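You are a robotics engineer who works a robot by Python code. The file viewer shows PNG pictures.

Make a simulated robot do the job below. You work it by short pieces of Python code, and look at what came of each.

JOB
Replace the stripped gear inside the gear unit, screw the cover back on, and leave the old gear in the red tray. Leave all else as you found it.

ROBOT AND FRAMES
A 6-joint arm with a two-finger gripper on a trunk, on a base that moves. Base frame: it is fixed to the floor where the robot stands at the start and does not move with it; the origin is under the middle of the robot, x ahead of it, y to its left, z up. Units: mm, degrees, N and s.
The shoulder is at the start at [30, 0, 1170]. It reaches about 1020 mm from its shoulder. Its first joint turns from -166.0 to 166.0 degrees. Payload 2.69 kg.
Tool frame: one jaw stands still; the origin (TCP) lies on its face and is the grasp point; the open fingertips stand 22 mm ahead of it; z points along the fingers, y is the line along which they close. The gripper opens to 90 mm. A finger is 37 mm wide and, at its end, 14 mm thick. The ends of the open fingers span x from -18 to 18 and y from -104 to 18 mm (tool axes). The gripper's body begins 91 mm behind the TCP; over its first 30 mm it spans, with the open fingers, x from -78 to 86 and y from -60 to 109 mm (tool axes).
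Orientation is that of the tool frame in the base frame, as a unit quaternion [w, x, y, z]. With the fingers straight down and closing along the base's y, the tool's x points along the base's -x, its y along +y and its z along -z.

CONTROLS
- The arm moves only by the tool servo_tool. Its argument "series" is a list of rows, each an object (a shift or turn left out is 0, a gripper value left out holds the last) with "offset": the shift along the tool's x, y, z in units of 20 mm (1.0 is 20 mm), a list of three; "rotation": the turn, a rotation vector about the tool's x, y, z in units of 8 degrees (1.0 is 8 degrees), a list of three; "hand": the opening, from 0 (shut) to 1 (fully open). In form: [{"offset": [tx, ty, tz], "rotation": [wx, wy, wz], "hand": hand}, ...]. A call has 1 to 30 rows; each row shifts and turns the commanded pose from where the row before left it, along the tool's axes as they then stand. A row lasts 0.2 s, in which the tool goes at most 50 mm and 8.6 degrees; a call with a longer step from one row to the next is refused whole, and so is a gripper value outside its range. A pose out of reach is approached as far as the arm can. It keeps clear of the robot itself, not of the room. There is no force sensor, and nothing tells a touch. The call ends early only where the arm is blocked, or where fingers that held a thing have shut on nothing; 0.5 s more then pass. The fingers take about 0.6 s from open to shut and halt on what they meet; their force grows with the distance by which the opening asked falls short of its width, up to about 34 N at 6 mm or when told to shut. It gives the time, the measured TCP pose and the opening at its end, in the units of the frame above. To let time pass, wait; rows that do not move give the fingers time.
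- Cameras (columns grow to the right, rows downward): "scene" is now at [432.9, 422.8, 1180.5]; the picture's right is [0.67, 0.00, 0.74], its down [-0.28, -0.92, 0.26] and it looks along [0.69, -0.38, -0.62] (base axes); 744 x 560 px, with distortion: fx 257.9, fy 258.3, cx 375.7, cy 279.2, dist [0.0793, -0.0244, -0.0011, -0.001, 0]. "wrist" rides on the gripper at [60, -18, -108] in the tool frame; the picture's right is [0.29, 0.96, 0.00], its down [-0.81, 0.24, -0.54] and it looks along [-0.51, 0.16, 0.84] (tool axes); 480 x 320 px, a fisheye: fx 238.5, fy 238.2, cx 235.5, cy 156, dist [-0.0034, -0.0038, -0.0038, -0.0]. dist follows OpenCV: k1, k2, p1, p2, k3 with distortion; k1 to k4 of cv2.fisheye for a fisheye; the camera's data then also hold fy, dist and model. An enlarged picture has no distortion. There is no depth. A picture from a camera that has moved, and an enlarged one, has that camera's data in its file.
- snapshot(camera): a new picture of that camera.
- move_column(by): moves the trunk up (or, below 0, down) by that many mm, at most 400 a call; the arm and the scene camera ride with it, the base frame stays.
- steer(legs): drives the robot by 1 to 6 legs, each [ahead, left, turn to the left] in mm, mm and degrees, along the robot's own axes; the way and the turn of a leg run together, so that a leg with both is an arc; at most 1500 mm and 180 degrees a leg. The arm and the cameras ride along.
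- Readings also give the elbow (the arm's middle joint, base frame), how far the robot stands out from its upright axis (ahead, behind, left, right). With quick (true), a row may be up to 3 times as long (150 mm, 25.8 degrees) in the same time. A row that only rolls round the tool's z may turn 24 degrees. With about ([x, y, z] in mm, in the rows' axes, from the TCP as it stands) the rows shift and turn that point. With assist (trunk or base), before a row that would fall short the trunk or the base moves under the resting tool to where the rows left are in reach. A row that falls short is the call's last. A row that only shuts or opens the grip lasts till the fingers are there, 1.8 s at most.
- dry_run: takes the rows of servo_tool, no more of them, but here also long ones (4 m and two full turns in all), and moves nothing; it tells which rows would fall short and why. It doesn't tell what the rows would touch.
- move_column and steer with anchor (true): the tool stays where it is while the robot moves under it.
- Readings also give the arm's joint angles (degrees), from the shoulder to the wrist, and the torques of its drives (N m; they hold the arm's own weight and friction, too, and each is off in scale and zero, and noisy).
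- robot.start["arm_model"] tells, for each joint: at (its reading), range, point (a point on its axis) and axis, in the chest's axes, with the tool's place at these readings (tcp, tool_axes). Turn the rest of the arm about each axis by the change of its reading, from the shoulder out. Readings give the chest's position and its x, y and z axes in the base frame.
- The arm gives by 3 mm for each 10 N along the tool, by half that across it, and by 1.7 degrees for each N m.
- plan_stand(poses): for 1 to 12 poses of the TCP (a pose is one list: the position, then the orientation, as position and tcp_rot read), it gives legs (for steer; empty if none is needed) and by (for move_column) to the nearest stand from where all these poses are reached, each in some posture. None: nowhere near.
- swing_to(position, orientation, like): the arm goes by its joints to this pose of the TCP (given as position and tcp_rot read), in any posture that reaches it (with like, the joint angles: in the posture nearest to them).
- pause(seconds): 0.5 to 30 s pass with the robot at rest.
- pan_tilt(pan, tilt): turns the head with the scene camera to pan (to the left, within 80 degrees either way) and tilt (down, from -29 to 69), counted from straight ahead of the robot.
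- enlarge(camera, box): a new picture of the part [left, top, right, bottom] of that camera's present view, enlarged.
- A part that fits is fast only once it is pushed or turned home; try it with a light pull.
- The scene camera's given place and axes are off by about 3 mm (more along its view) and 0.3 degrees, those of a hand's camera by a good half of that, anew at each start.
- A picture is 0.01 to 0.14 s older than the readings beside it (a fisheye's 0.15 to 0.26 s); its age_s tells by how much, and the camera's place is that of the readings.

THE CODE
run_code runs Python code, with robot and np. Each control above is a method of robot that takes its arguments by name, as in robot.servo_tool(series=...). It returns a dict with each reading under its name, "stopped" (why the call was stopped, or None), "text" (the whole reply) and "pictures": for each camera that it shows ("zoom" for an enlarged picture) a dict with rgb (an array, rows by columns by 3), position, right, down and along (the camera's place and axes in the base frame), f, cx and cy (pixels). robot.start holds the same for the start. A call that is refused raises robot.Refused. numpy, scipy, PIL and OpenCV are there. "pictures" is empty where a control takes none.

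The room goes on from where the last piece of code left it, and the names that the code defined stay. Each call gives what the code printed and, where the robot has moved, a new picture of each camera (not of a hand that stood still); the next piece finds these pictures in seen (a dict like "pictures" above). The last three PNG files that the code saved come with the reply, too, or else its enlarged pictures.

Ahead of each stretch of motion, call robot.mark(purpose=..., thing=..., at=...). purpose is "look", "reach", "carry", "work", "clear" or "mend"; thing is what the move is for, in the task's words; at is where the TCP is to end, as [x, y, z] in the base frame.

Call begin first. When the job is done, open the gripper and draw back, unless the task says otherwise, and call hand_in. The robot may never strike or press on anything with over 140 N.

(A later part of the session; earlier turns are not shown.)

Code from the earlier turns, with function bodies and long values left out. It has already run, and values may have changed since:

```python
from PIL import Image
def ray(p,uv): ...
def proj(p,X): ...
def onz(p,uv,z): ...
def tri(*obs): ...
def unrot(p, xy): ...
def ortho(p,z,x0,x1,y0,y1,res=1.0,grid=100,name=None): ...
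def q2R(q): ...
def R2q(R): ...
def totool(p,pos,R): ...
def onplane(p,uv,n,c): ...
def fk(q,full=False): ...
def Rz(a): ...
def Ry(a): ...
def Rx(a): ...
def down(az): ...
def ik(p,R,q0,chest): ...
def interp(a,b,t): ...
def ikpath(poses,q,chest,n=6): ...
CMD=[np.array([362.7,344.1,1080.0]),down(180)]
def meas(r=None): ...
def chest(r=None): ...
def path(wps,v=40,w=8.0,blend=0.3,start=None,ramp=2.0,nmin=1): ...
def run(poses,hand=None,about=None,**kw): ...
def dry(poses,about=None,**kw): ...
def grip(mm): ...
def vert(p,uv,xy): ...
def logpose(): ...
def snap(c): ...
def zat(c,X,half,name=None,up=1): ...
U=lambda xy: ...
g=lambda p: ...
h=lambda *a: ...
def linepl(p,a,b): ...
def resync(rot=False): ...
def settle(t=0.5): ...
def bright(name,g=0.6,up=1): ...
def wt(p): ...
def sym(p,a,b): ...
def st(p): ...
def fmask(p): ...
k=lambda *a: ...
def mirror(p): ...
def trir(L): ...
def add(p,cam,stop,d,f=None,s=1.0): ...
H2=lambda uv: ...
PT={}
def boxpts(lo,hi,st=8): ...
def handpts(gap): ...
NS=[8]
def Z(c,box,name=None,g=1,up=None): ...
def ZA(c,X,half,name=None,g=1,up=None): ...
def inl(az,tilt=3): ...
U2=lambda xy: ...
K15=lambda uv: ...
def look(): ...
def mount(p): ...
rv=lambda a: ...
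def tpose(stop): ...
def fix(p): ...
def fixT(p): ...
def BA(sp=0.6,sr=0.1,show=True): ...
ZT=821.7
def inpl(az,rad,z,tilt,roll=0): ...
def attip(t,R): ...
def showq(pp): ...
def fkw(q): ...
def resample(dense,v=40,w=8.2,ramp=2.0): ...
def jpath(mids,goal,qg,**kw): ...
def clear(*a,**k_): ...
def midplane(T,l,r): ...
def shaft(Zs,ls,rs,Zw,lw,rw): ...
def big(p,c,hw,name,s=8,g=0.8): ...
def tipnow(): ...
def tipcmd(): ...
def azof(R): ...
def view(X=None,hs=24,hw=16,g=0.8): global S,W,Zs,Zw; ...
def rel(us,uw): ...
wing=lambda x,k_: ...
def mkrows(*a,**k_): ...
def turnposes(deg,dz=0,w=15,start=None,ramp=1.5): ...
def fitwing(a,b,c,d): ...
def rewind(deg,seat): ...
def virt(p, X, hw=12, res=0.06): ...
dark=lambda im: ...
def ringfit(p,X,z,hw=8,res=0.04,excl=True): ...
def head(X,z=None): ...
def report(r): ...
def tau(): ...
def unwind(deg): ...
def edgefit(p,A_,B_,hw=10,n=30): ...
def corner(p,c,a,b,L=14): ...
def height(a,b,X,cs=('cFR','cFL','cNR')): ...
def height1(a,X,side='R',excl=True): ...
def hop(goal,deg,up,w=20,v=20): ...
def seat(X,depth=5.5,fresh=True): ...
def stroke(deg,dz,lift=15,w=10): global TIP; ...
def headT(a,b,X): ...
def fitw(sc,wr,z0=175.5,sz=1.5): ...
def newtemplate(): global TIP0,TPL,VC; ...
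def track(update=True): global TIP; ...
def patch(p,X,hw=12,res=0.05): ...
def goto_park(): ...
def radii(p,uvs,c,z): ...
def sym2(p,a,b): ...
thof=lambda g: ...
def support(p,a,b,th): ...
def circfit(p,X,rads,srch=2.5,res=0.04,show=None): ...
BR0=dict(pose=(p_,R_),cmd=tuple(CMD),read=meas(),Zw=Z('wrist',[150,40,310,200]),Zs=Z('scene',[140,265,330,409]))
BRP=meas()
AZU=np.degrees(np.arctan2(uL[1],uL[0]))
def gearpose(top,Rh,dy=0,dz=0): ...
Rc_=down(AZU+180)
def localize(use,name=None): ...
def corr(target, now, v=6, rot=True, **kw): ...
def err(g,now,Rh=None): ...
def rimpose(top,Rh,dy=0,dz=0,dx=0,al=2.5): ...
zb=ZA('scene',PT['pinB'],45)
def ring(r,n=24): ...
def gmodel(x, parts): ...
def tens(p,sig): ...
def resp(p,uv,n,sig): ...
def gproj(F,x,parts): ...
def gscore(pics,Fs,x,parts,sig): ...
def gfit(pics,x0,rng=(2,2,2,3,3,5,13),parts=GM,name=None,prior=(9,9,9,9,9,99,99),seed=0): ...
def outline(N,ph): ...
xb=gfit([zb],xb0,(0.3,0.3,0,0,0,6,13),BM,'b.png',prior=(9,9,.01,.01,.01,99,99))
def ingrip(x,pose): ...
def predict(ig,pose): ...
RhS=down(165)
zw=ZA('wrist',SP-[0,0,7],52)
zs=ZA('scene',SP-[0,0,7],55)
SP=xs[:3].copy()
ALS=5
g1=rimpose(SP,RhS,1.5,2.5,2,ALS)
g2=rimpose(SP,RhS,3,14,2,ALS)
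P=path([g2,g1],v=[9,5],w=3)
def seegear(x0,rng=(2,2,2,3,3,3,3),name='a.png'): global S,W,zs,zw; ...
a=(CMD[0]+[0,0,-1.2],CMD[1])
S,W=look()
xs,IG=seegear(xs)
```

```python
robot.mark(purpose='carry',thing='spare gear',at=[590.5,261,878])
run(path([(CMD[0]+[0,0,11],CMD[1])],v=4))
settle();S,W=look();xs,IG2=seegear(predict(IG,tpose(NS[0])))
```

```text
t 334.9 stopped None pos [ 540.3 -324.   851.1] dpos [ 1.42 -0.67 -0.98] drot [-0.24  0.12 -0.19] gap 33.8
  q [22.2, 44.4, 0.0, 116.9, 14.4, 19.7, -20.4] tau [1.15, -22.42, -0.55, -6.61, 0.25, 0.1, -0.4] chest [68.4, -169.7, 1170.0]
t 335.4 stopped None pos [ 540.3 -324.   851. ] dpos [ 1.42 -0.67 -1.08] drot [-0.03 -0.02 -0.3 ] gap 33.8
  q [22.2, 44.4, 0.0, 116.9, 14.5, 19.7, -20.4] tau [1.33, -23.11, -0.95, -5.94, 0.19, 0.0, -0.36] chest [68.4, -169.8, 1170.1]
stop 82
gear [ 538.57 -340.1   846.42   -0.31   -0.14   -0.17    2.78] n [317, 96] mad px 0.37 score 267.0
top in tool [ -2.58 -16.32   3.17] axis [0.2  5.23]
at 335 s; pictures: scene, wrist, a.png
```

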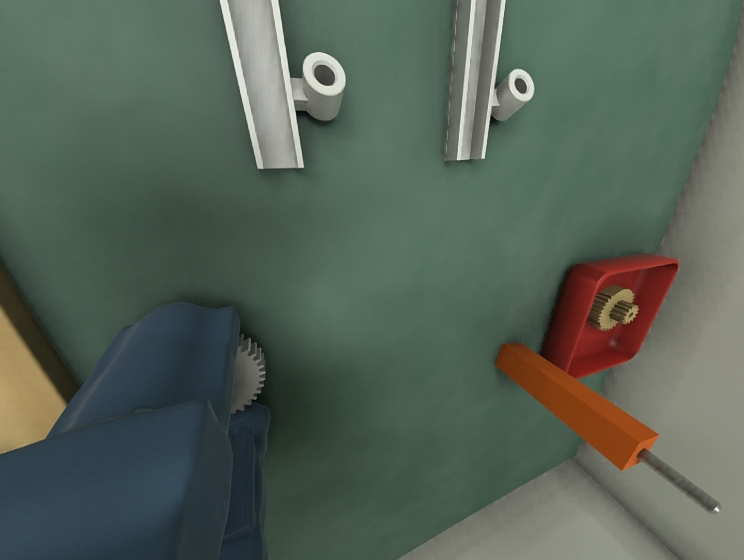

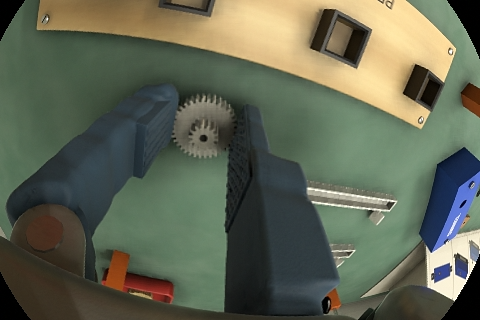

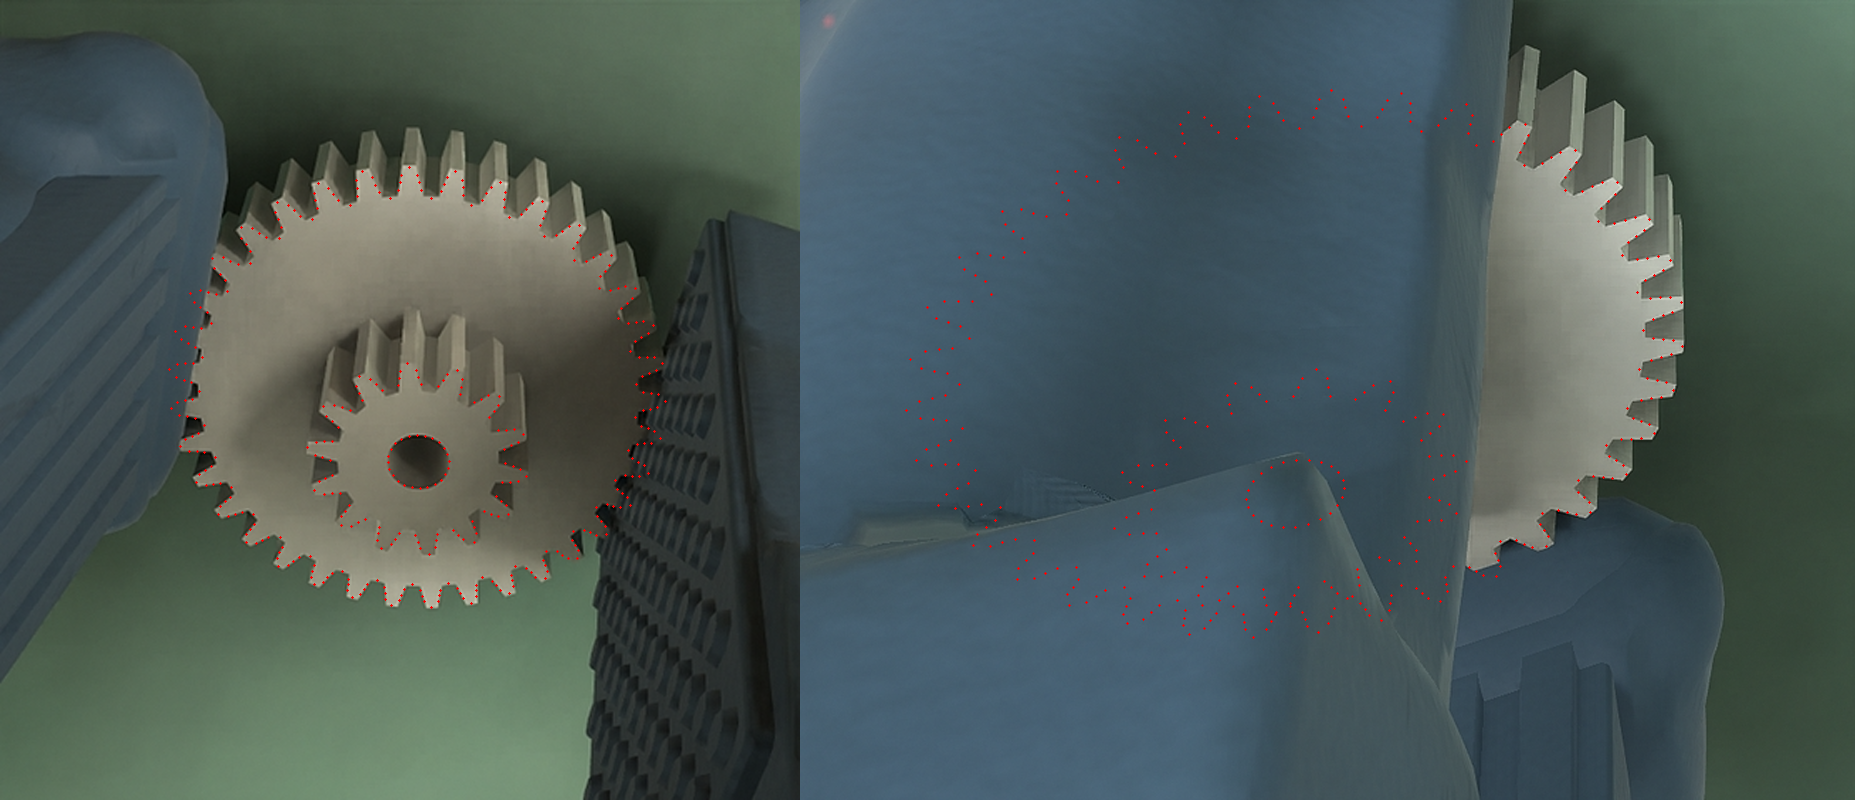

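```python
IG=IG2
def holdat(ig,top,ph):
    R=Rz(ph)@ig[1].T;return np.array(top)-R@ig[0],R
MT=np.r_[PT['pinM'][:2],873.2];PH=90.3
gh=lambda h:holdat(IG,MT+[0,0,h],PH)
print(gh(0));resync(True)
Rl=lambda az:down(az)@Rx(-5)
P=path([(CMD[0]+[18,3,50],Rl(168)),([655,-230,950],Rl(193)),([665,0,952],Rl(226)),(gh(66)[0]+[8,-25,0],gh(0)[1]),gh(38),gh(20)],v=[20,38,42,40,16,8]);print(len(P));c=clear(P,35);dry(P)
assert c['tall']>30 and c['sheet']>30 and c['mid']>30
print([np.round(p[0]).tolist() for p in P[-8:]])
robot.mark(purpose='carry',thing='spare gear',at=[float(x) for x in gh(0)[0]])
run(P);settle();S,W=look()
UM={'scene':['postL'],'wrist':['postR','postL','pinO']}
p_,R_=localize(UM,'l.png');xs,IG=seegear(predict(IG,(p_,R_)));print(xs[:3]-MT)
```

```text
(array([591.82, 260.48, 877.86]), array([[-0.26, -0.96, -0.09],
       [-0.97,  0.26,  0.02],
       [ 0.  ,  0.09, -1.  ]]))
25
clear {'tall': (82, 4), 'short': (127, 9), 'mid': (82, 1), 'unit': (-11, 23), 'sheet': (73, 12), 'driver': (95, 15), 'holder': (98, 15), 'shaft': (89, 15), 'rail1': (48, 0), 'rail2': (79, 4), 'cover': (67, 12), 'table': (14.6, 0)}
every row is in reach
[[615.0, 182.0, 946.0], [605.0, 218.0, 944.0], [598.0, 241.0, 938.0], [595.0, 251.0, 927.0], [592.0, 259.0, 916.0], [592.0, 260.0, 908.0], [592.0, 260.0, 901.0], [592.0, 260.0, 898.0]]
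t 341.4 stopped None pos [591.  259.4 898.1] dpos [-0.82 -1.08  0.24] drot [ 0.02  0.14 -0.13] gap 33.8
  q [-39.0, 56.3, 0.0, 76.2, 5.4, 50.8, -39.4] tau [1.6, -29.78, -0.73, -10.91, 0.26, 0.21, -0.33] chest [69.1, -165.1, 1169.0]
t 341.9 stopped None pos [591.  259.5 898. ] dpos [-0.82 -0.98  0.14] drot [ 0.02  0.14 -0.13] gap 33.8
  q [-39.1, 56.3, 0.0, 76.1, 5.4, 50.8, -39.4] tau [1.02, -30.26, -0.41, -10.31, 0.24, 0.15, -0.31] chest [69.2, -165.0, 1168.9]
stop 83
fix [-1.41  1.02  1.4  -0.11  0.03  0.01] res mm [0.07 0.06 0.12 0.13] 
gear [605.68 258.74 894.85  -0.3    0.36  90.25  93.11] n [338, 91] mad px 0.36 score 297.9
top in tool [ -2.47 -16.36   3.03] axis [-0.05  5.09]
[-2.22 -0.13 21.65]
at 342 s; pictures: scene, wrist, l.png, a.png
```

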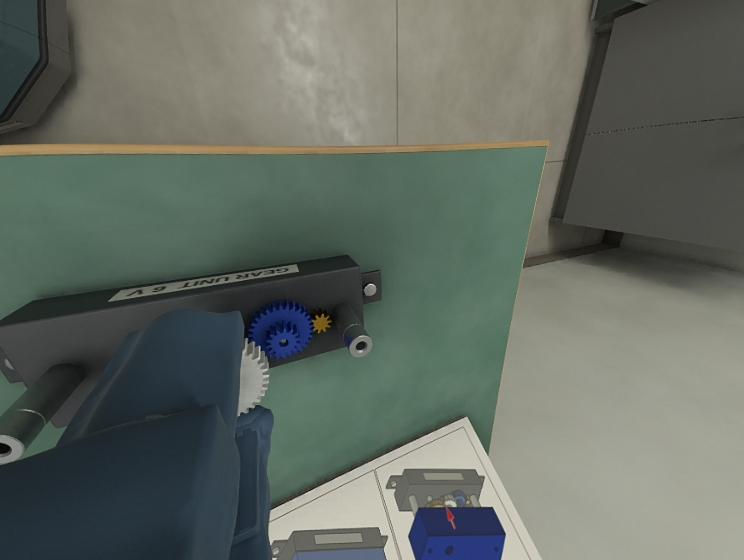

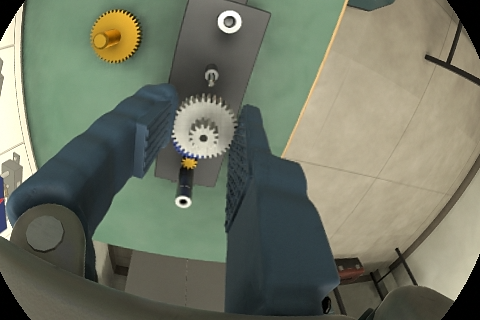

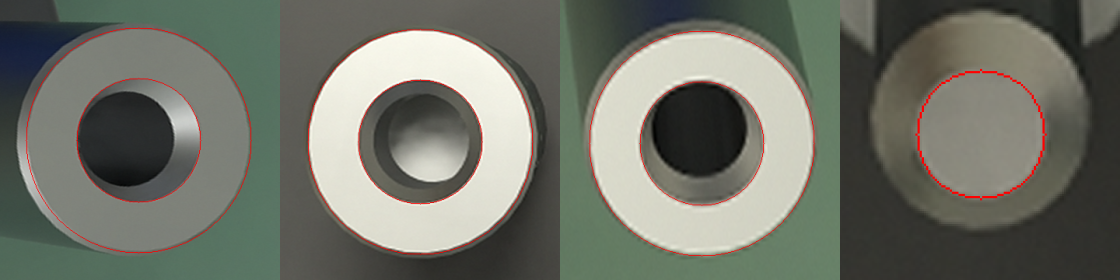

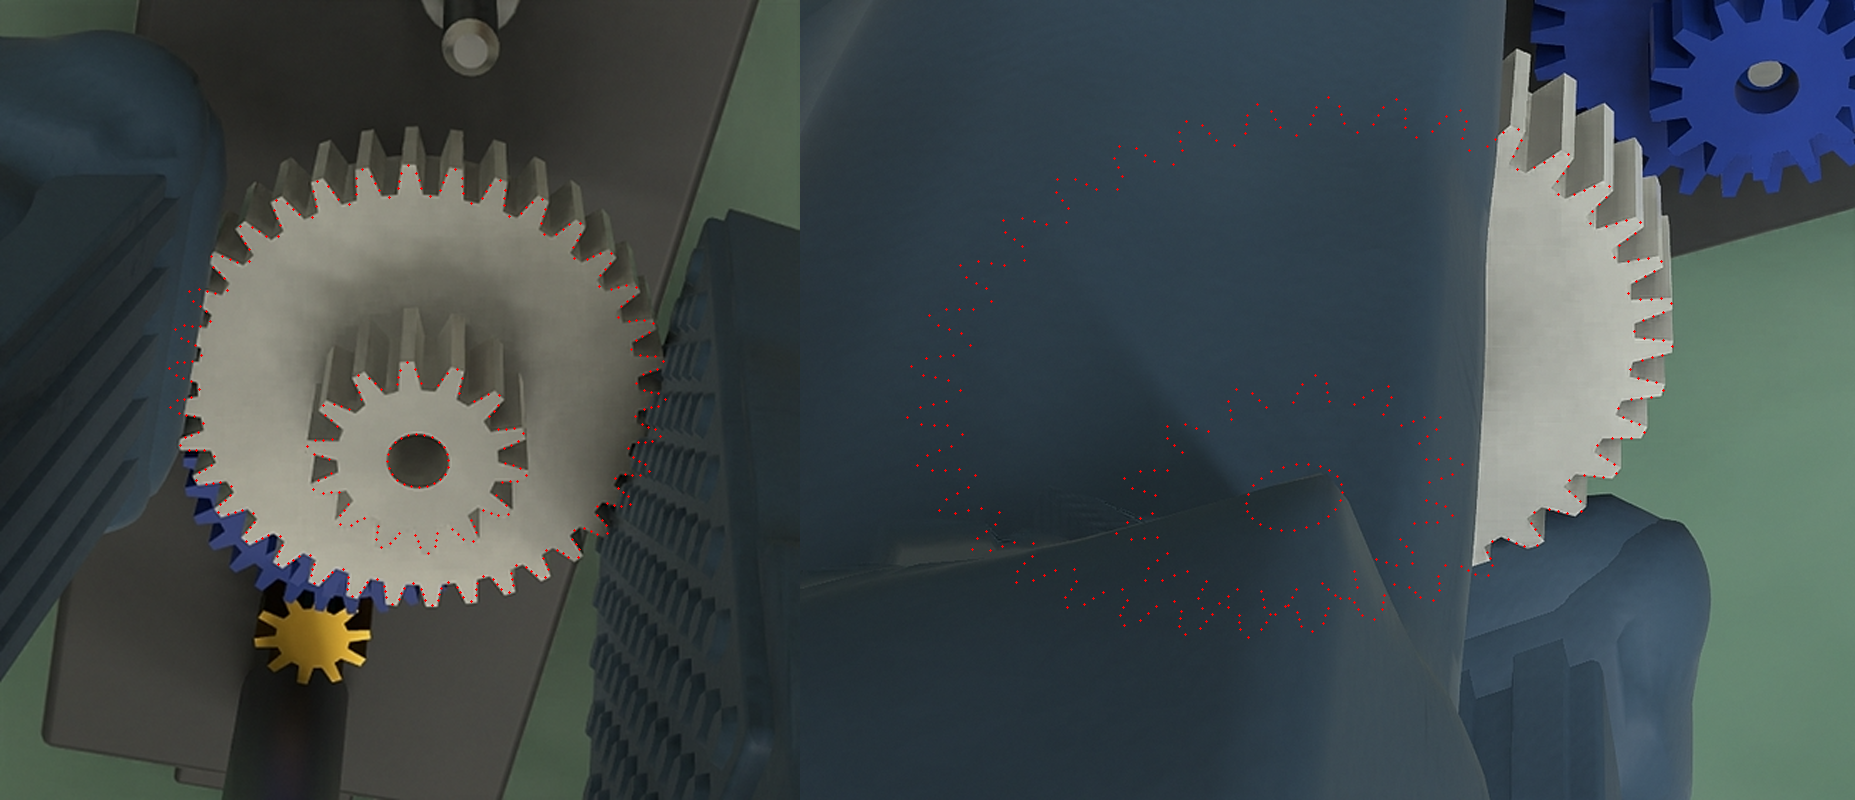

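```python
UM={'scene':['postL','pinB'],'wrist':['postR','postL','pinO']}
def stepgear(h,v=2,gain=1.0,name='a.png'):
    global xs,IG,p_,R_,S,W
    d=MT+[0,0,h]-xs[:3];d[:2]*=gain
    run(path([(CMD[0]+d,CMD[1])],v=v));settle();S,W=look()
    p_,R_=localize(UM);xs,IG=seegear(predict(IG,(p_,R_)),name=name);print('gear from seat',xs[:3]-MT)
stepgear(17.3)
```

```text
t 342.9 stopped None pos [593.  259.5 895.8] dpos [-1.04 -1.11  2.29] drot [ 0.09  0.04 -0.05] gap 33.8
  q [-38.9, 56.8, 0.0, 75.7, 5.4, 50.7, -39.6] tau [1.42, -30.03, -0.03, -10.27, 0.15, 0.17, -0.36] chest [69.3, -165.0, 1168.9]
t 343.4 stopped None pos [592.9 259.4 895.8] dpos [-1.14 -1.21  2.29] drot [ 0.02  0.13 -0.04] gap 33.8
  q [-38.9, 56.8, 0.0, 75.7, 5.4, 50.7, -39.5] tau [1.16, -30.1, -0.98, -10.52, 0.23, 0.16, -0.45] chest [69.2, -165.0, 1168.9]
stop 84
fix [-1.02  0.31 -0.53 -0.08  0.   -0.06] res mm [0.08 0.05 0.08 0.16 0.15] 
gear [607.94 257.96 890.75  -0.22   0.35  90.29  93.14] n [334, 91] mad px 0.36 score 300.6
top in tool [ -2.47 -16.32   3.  ] axis [-0.01  5.06]
gear from seat [ 0.04 -0.92 17.55]
at 343 s; pictures: scene, wrist, a.png
```

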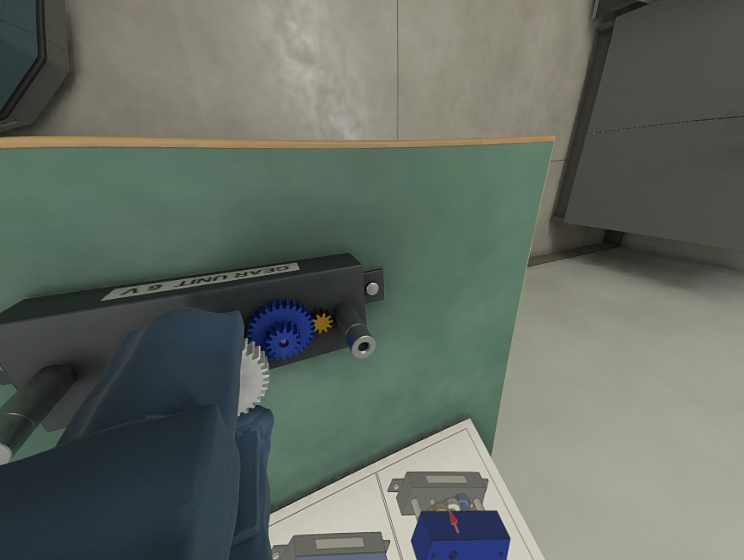

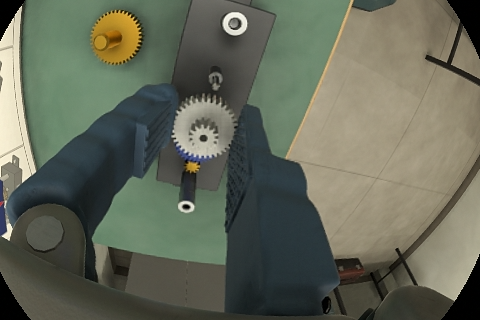

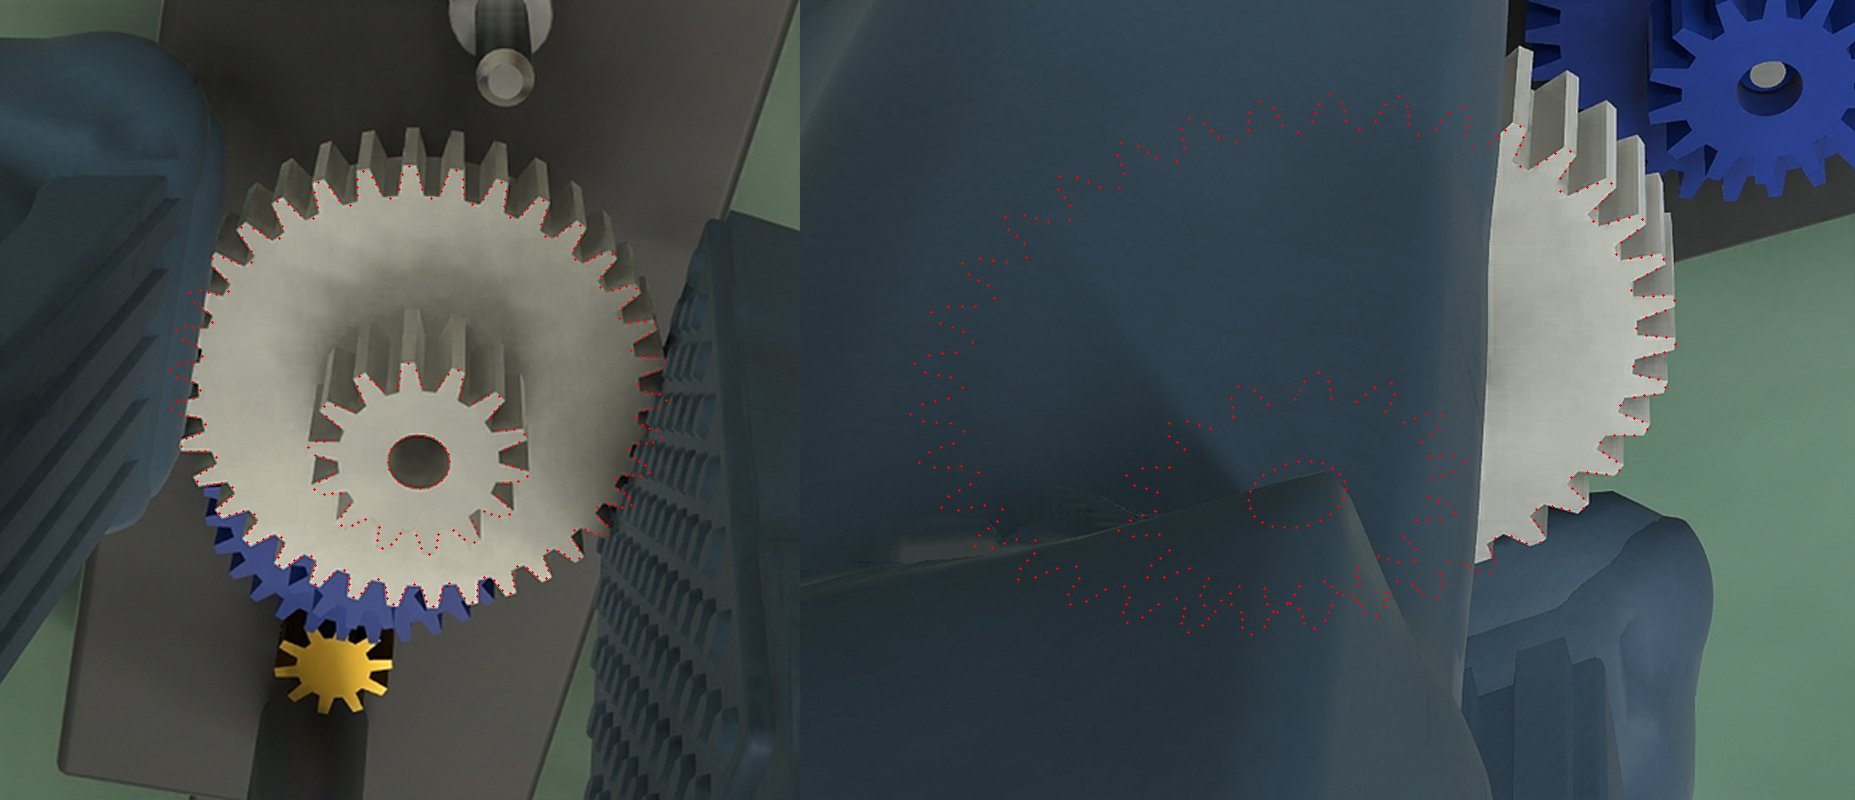

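```python
stepgear(15.2,v=1.5,name=None)
```

```text
t 344.3 stopped None pos [592.4 259.7 892.5] dpos [-1.6  -1.82  1.34] drot [-0.   -0.03 -0.04] gap 33.8
  q [-38.9, 57.1, 0.0, 75.5, 5.4, 50.6, -39.5] tau [1.02, -29.09, -0.37, -10.17, 0.21, 0.27, -0.36] chest [69.1, -165.0, 1169.0]
t 344.8 stopped None pos [592.3 259.8 892.3] dpos [-1.7  -1.72  1.14] drot [0.03 0.13 0.12] gap 33.8
  q [-38.9, 57.1, 0.0, 75.5, 5.4, 50.6, -39.5] tau [1.62, -29.49, -0.44, -10.37, 0.18, 0.19, -0.43] chest [69.1, -165.0, 1169.0]
stop 85
fix [-0.08  0.51  0.91 -0.08  0.01 -0.21] res mm [0.07 0.05 0.08 0.13 0.15] 
gear [608.31 258.56 888.65  -0.25   0.35  90.3   93.18] n [336, 91] mad px 0.36 score 303.9
top in tool [ -2.47 -16.36   3.04] axis [-0.05  5.08]
gear from seat [ 0.41 -0.32 15.45]
at 345 s; pictures: scene, wrist, 938_zoom.png, 939_zoom.png, 940_zoom.png
```

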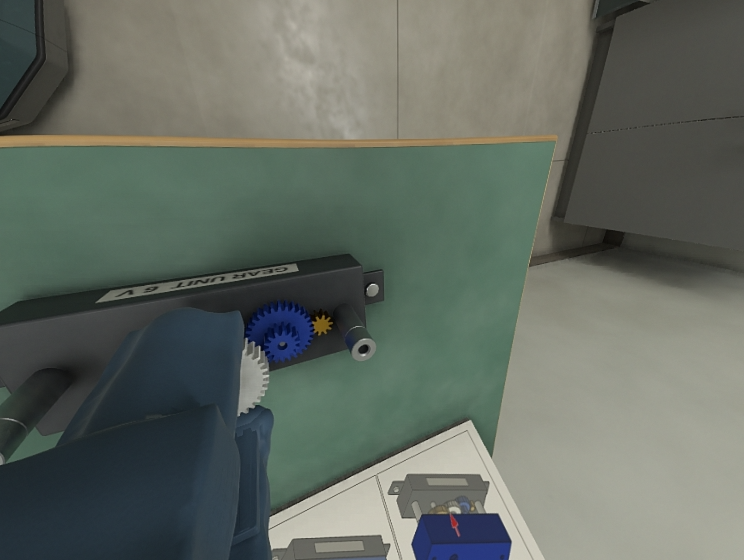

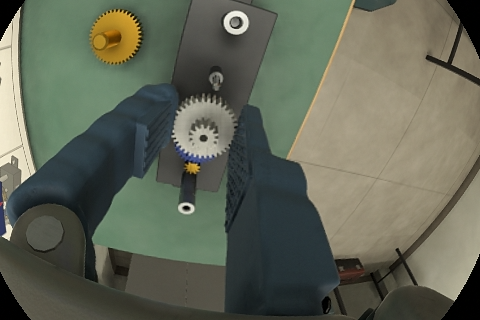

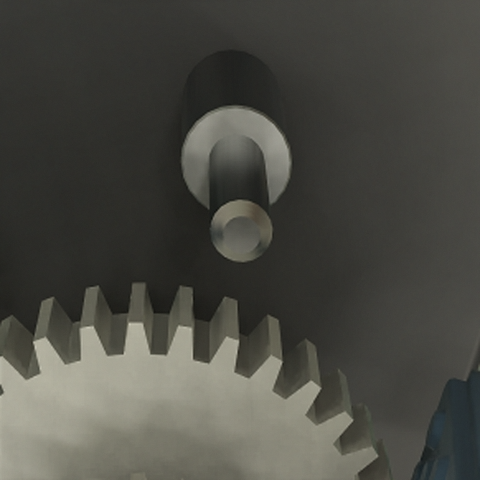

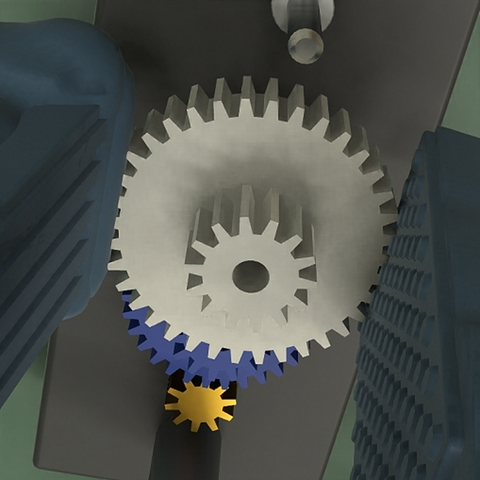

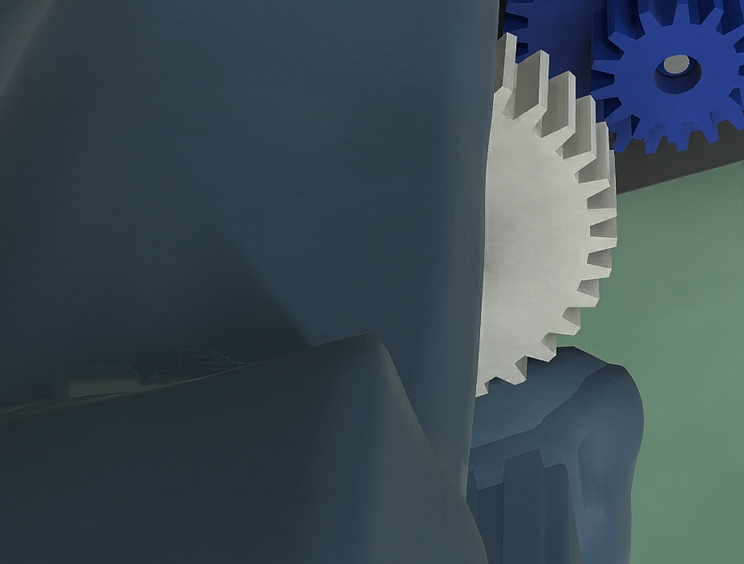

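```python
stepgear(10.5,v=1.5,gain=0.8,name=None);Image.fromarray(zw['rgb']).save('a.png')
```

```text
t 346.0 stopped None pos [592.5 260.6 886.8] dpos [-1.17 -1.18  0.59] drot [ 0.02  0.13 -0.04] gap 33.8
  q [-38.9, 57.6, 0.0, 75.3, 5.4, 50.2, -39.5] tau [1.16, -30.67, -0.32, -9.89, 0.18, 0.03, -0.27] chest [69.2, -165.0, 1168.9]
t 346.5 stopped None pos [592.4 260.6 886.8] dpos [-1.27 -1.18  0.59] drot [ 0.02  0.13 -0.04] gap 33.8
  q [-38.9, 57.6, 0.0, 75.4, 5.4, 50.2, -39.5] tau [1.07, -30.34, -0.41, -10.08, 0.24, 0.28, -0.4] chest [69.2, -165.0, 1168.9]
stop 86
fix [-0.31  0.28  0.9  -0.13 -0.   -0.06] res mm [0.06 0.04 0.07 0.14 0.12] 
gear [608.16 259.13 883.18  -0.28   0.32  90.27  93.13] n [330, 95] mad px 0.35 score 303.3
top in tool [ -2.47 -16.32   2.99] axis [-0.01  5.09]
gear from seat [0.26 0.26 9.98]
at 347 s; pictures: scene, wrist, a.png
```

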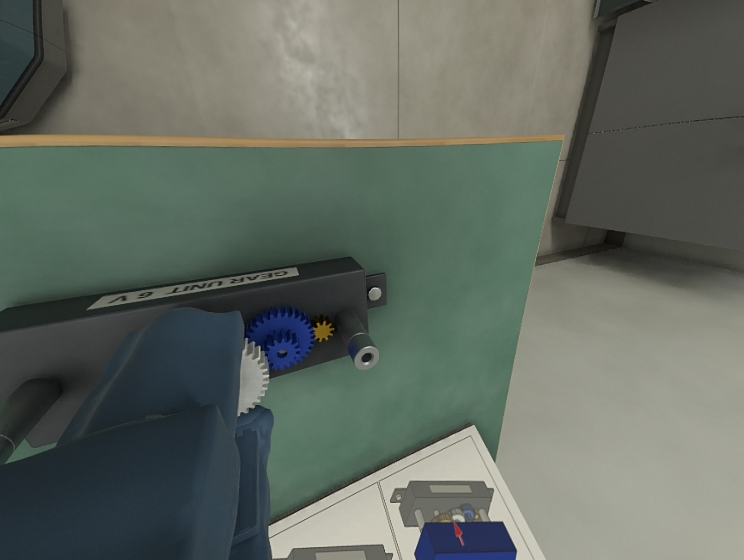

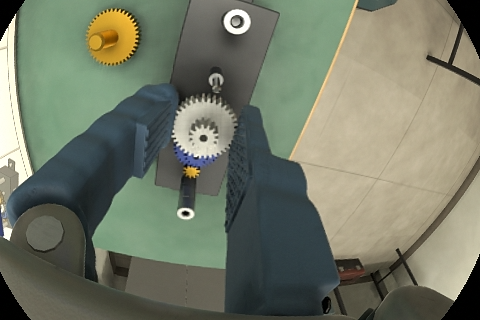

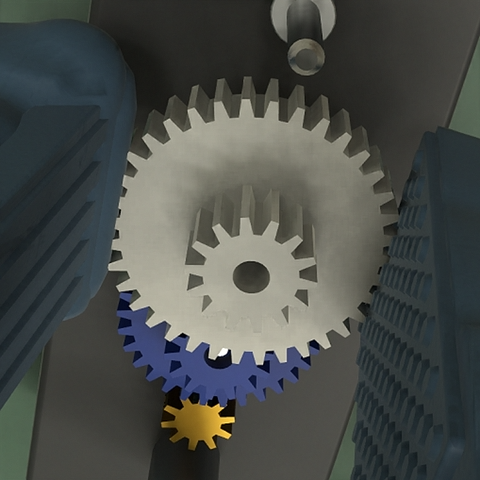

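```python
robot.mark(purpose='work',thing='spare gear',at=[float(x) for x in gh(0)[0]])
stepgear(-0.6,v=2,gain=1.0,name='a.png')
```

```text
t 348.3 stopped None pos [591.4 261.1 876.5] dpos [-2.01 -0.42  0.87] drot [-0.   -0.03 -0.04] gap 33.8
  q [-39.0, 58.6, 0.0, 75.3, 5.4, 49.3, -39.5] tau [0.28, -27.25, -0.76, -9.67, 0.38, 0.06, -0.43] chest [69.0, -165.4, 1169.0]
t 348.8 stopped None pos [591.4 261.1 876.5] dpos [-2.01 -0.42  0.87] drot [-0.   -0.03 -0.04] gap 33.8
  q [-39.0, 58.6, 0.0, 75.2, 5.4, 49.3, -39.4] tau [0.76, -28.1, -0.63, -9.83, 0.51, 0.07, -0.37] chest [68.9, -165.4, 1169.0]
stop 87
fix [ 0.19 -0.26  1.12 -0.13  0.02 -0.1 ] res mm [0.09 0.03 0.04 0.14 0.16] 
gear [607.69 259.06 873.1   -0.28   0.11  90.24  93.09] n [332, 92] mad px 0.37 score 310.7
top in tool [ -2.47 -16.36   3.03] axis [0.02 5.15]
gear from seat [-0.21  0.19 -0.1 ]
at 349 s; pictures: scene, wrist, a.png
```

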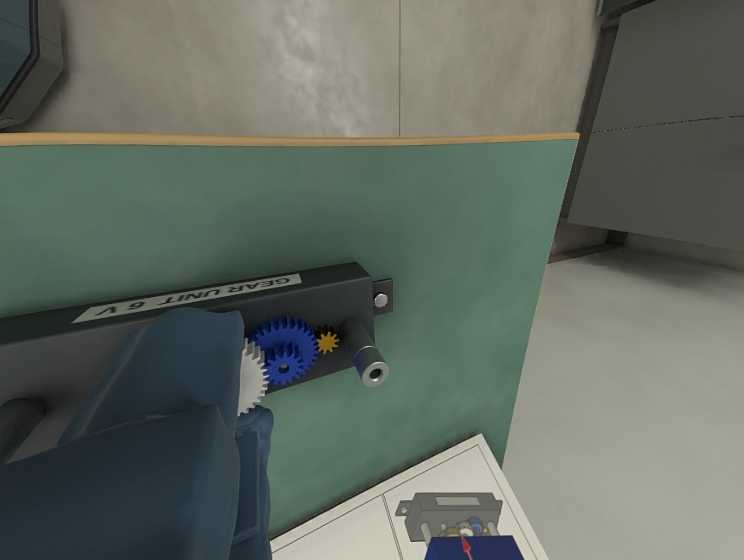

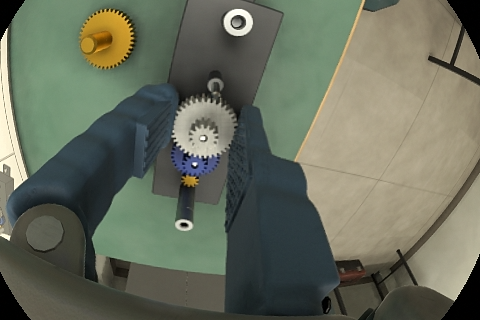

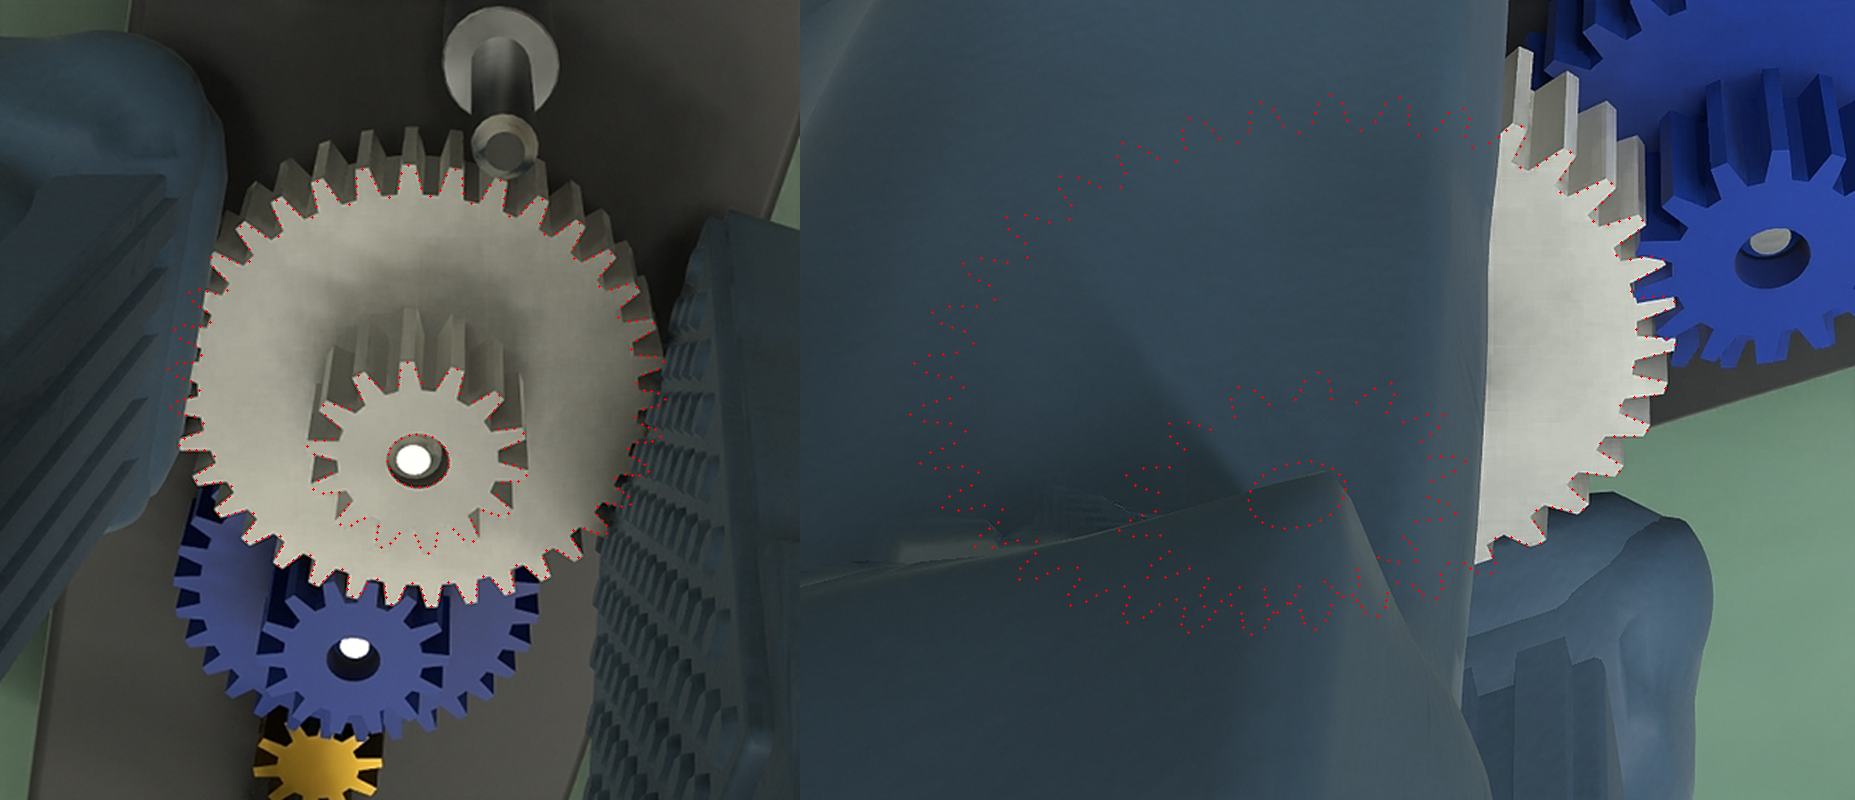

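```python
XW=xs.copy();print(BRP,type(BR0),[type(a) for a in BR0])
B0=np.r_[np.array(BRP[:2])+(Rc_@[-0.45,-5.8,0])[:2],ZT+32.6]
zb=ZA('wrist',B0-[0,0,18],40)
for r_ in (4.5,5,5.25,5.5,5.75,6):
    BRM=[('g',40,-24.5),('r',r_,0)]
    xb=gfit([zb],np.r_[B0,0,0,0,0],(3,3,1,0,0,4.5,0),BRM,'a.png',prior=(9,9,1,.05,.05,99,99))
Image.fromarray(patch(zb,xb[:3],10,0.025)).save('b.png')
```

```text
(array([668.1, 207.9, 848.9]), array([[-0.25, -0.97,  0.  ],
       [-0.97,  0.25, -0.  ],
       [ 0.  , -0.  , -1.  ]])) <class 'dict'> [<class 'str'>, <class 'str'>, <class 'str'>, <class 'str'>, <class 'str'>]
Traceback (most recent call last):
  File "code149", line 2, in <module>
    B0=np.r_[np.array(BRP[:2])+(Rc_@[-0.45,-5.8,0])[:2],ZT+32.6]
             ~~~~~~~~^^^^^^^^^
ValueError: setting an array element with a sequence. The requested array has an inhomogeneous shape after 2 dimensions. The detected shape was (2, 3) + inhomogeneous part.
at 349 s; pictures: none, as the robot has not moved
```

```python
print({k_:(type(v_) if isinstance(v_,dict) else v_) for k_,v_ in BR0.items()})
B0=np.r_[BRP[0][:2]+(Rc_@[-0.45,-5.8,0])[:2],ZT+32.6]
zb=ZA('wrist',B0-[0,0,18],40)
for r_ in (4.5,5,5.25,5.5,5.75,6):
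    BRM=[('g',40,-24.5),('r',r_,0)]
    xb=gfit([zb],np.r_[B0,0,0,0,0],(3,3,1,0,0,4.5,0),BRM,'a.png',prior=(9,9,1,.05,.05,99,99))
Image.fromarray(patch(zb,xb[:3],10,0.025)).save('b.png')
```

```text
{'pose': (array([594.81, 233.99, 895.66]), array([[-0.25, -0.97,  0.  ],
       [-0.97,  0.25, -0.  ],
       [ 0.  , -0.  , -1.  ]])), 'cmd': (array([595.15, 234.78, 895.73]), array([[-0.25, -0.97,  0.  ],
       [-0.97,  0.25,  0.  ],
       [ 0.  ,  0.  , -1.  ]])), 'read': (array([594.8, 232. , 896.2]), array([[-0.25, -0.97,  0.  ],
       [-0.97,  0.25, -0.  ],
       [ 0.  , -0.  , -1.  ]])), 'Zw': <class 'dict'>, 'Zs': <class 'dict'>}
gear [674.16 206.08 854.24  -0.02   0.36   3.46   0.  ] n [333] mad px 0.23 score 230.4
gear [674.1  206.09 854.03  -0.04   0.02   3.46  -0.  ] n [311] mad px 0.13 score 220.9
gear [674.11 206.08 854.12  -0.02   0.12   3.47   0.  ] n [316] mad px 0.14 score 221.4
gear [674.1  206.1  854.02  -0.05   0.01   3.45   0.  ] n [319] mad px 0.14 score 222.2
gear [674.11 206.08 854.02  -0.01   0.02   3.47   0.  ] n [315] mad px 0.13 score 221.5
gear [674.1  206.07 854.04  -0.     0.03   3.47  -0.  ] n [315] mad px 0.13 score 222.6
at 349 s; pictures: a.png, b.png
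```

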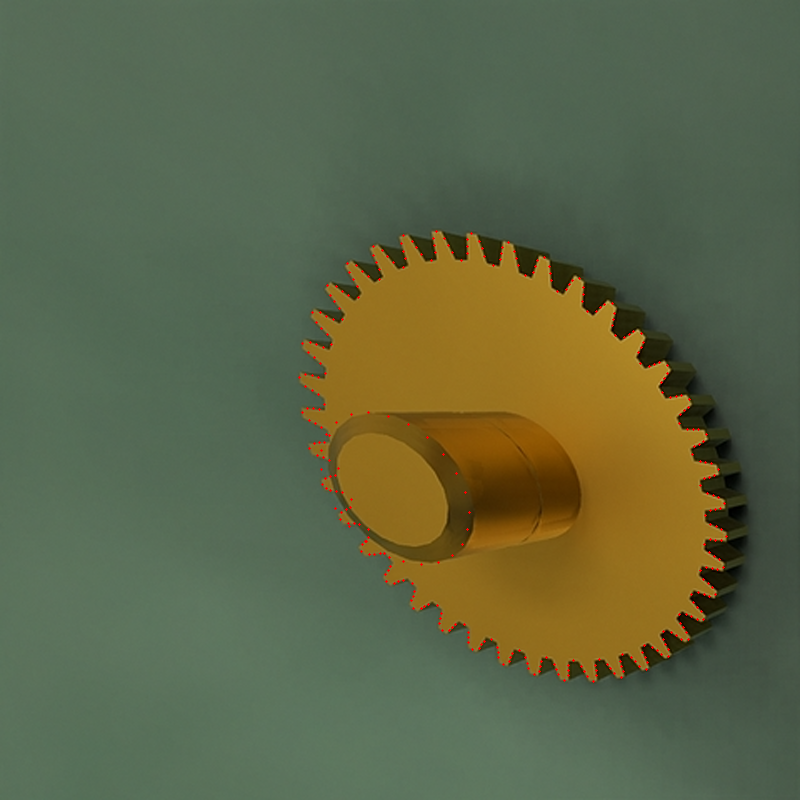

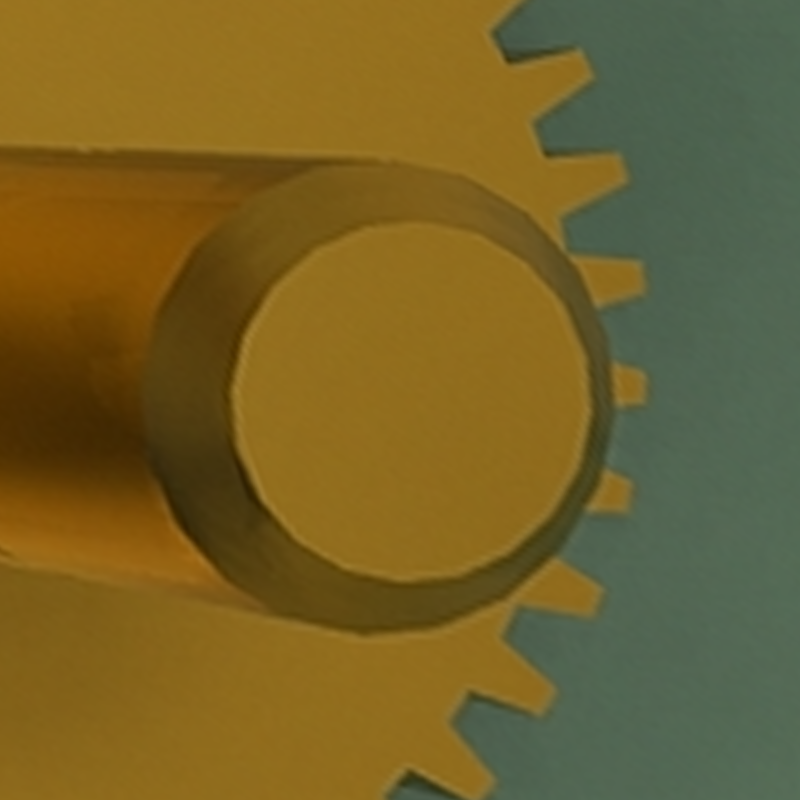

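```python
BRM=[('g',40,-24.85),('r',4.5,0)]
xb=gfit([zb],xb+[0,0,.35,0,0,0,0],None,BRM,prior=(9,9,1,.05,.05,99,99))
xr=gfit([BR0['Zw'],BR0['Zs']],np.r_[PT['pinO'][:2],897.6,0,0,3,0],(1,1,1,2,2,4.5,0),BRM);ingrip(xr,BR0['pose'])
robot.mark(purpose='clear',thing='spare gear',at=[float(x) for x in CMD[0]+[0,0,40]])
grip(43);resync(True)
RB=down(AZU+180+1.84);bg=lambda top,dy,dz:(np.array(top)-RB@[-0.5,-6-dy,-1.8]+[0,0,dz],RB)
a=CMD[0]+Rc_[:,1]*2
P=path([(a+[0,0,3],CMD[1]),(a+[0,0,42],CMD[1]),(bg(xb[:3],4,66)[0],RB),bg(xb[:3],4,26),bg(xb[:3],3.5,6)],v=[3,14,30,18,8]);print(len(P));c=clear(P,24)
assert c['sheet']>8
robot.mark(purpose='reach',thing='brass output gear',at=[float(x) for x in bg(xb[:3],0,0)[0]])
run(P,hand={6:22/90});settle();S,W=look()
def seebrass(x0,rng=(2,2,2,3,3,3,0),name='a.png'):
    global zw,zs
    zw=ZA('wrist',x0[:3]-[0,0,18],52);zs=ZA('scene',x0[:3]-[0,0,25],60)
    x=gfit([zw,zs],x0,rng,BRM,name=name);return x,ingrip(x,tpose(NS[0]))
xb,IB=seebrass(xb,(3,3,3,0,0,3,0));err(bg(xb[:3],0,0),meas())
```

```text
gear [674.13 206.09 854.42  -0.03   0.12   3.46  -0.  ] n [333] mad px 0.13 score 231.4
gear [600.18 233.   897.85  -0.73  -1.91   3.51   0.  ] n [110, 109] mad px 0.25 score 150.9
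top in tool [-0.38 -5.45 -2.18] axis [-0.11  1.87]
t 349.6 stopped None pos [590.5 260.  875.6] dpos [-2.91 -1.52 -0.03] drot [-0.1  -0.09 -0.13] gap 43.0
  q [-39.0, 58.7, 0.0, 75.2, 5.4, 49.3, -39.4] tau [1.99, -30.4, -0.46, -10.35, 0.32, 0.11, -0.44] chest [69.2, -165.0, 1168.9]
14
clear {'tall': (236, 9), 'short': (295, 13), 'mid': (538, 12), 'unit': (-25, 1), 'sheet': (65, 13), 'driver': (112, 13), 'holder': (61, 13), 'shaft': (100, 12), 'rail1': (291, 13), 'rail2': (300, 13), 'cover': (136, 13), 'table': (14.9, 13)}
t 352.7 stopped None pos [665.8 207.9 860.4] dpos [1.04 0.18 1.78] drot [-0.12  0.34  0.08] gap 22.2
  q [-33.1, 62.1, 0.0, 70.4, 0.1, 47.5, -43.9] tau [1.94, -31.85, -0.55, -10.36, 0.03, -0.03, -0.49] chest [69.6, -165.2, 1168.9]
t 353.2 stopped None pos [666.  207.5 860.8] dpos [ 1.24 -0.22  2.18] drot [-0.14  0.18  0.08] gap 22.2
  q [-33.1, 62.0, 0.0, 70.4, 0.1, 47.5, -43.9] tau [0.75, -30.96, -0.59, -10.81, 0.11, 0.04, -0.4] chest [69.6, -165.3, 1168.9]
stop 88
gear [674.09 205.14 853.44  -0.24   0.1    3.63  -0.  ] n [197, 157] mad px 0.35 score 248.7
top in tool [ 0.49 -8.43  7.34] axis [-0.08  0.1 ]
error (level hand axes) [-0.92  2.45 -9.16] [-0.14  0.18 -0.08]
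at 353 s; pictures: scene, wrist, a.png
```

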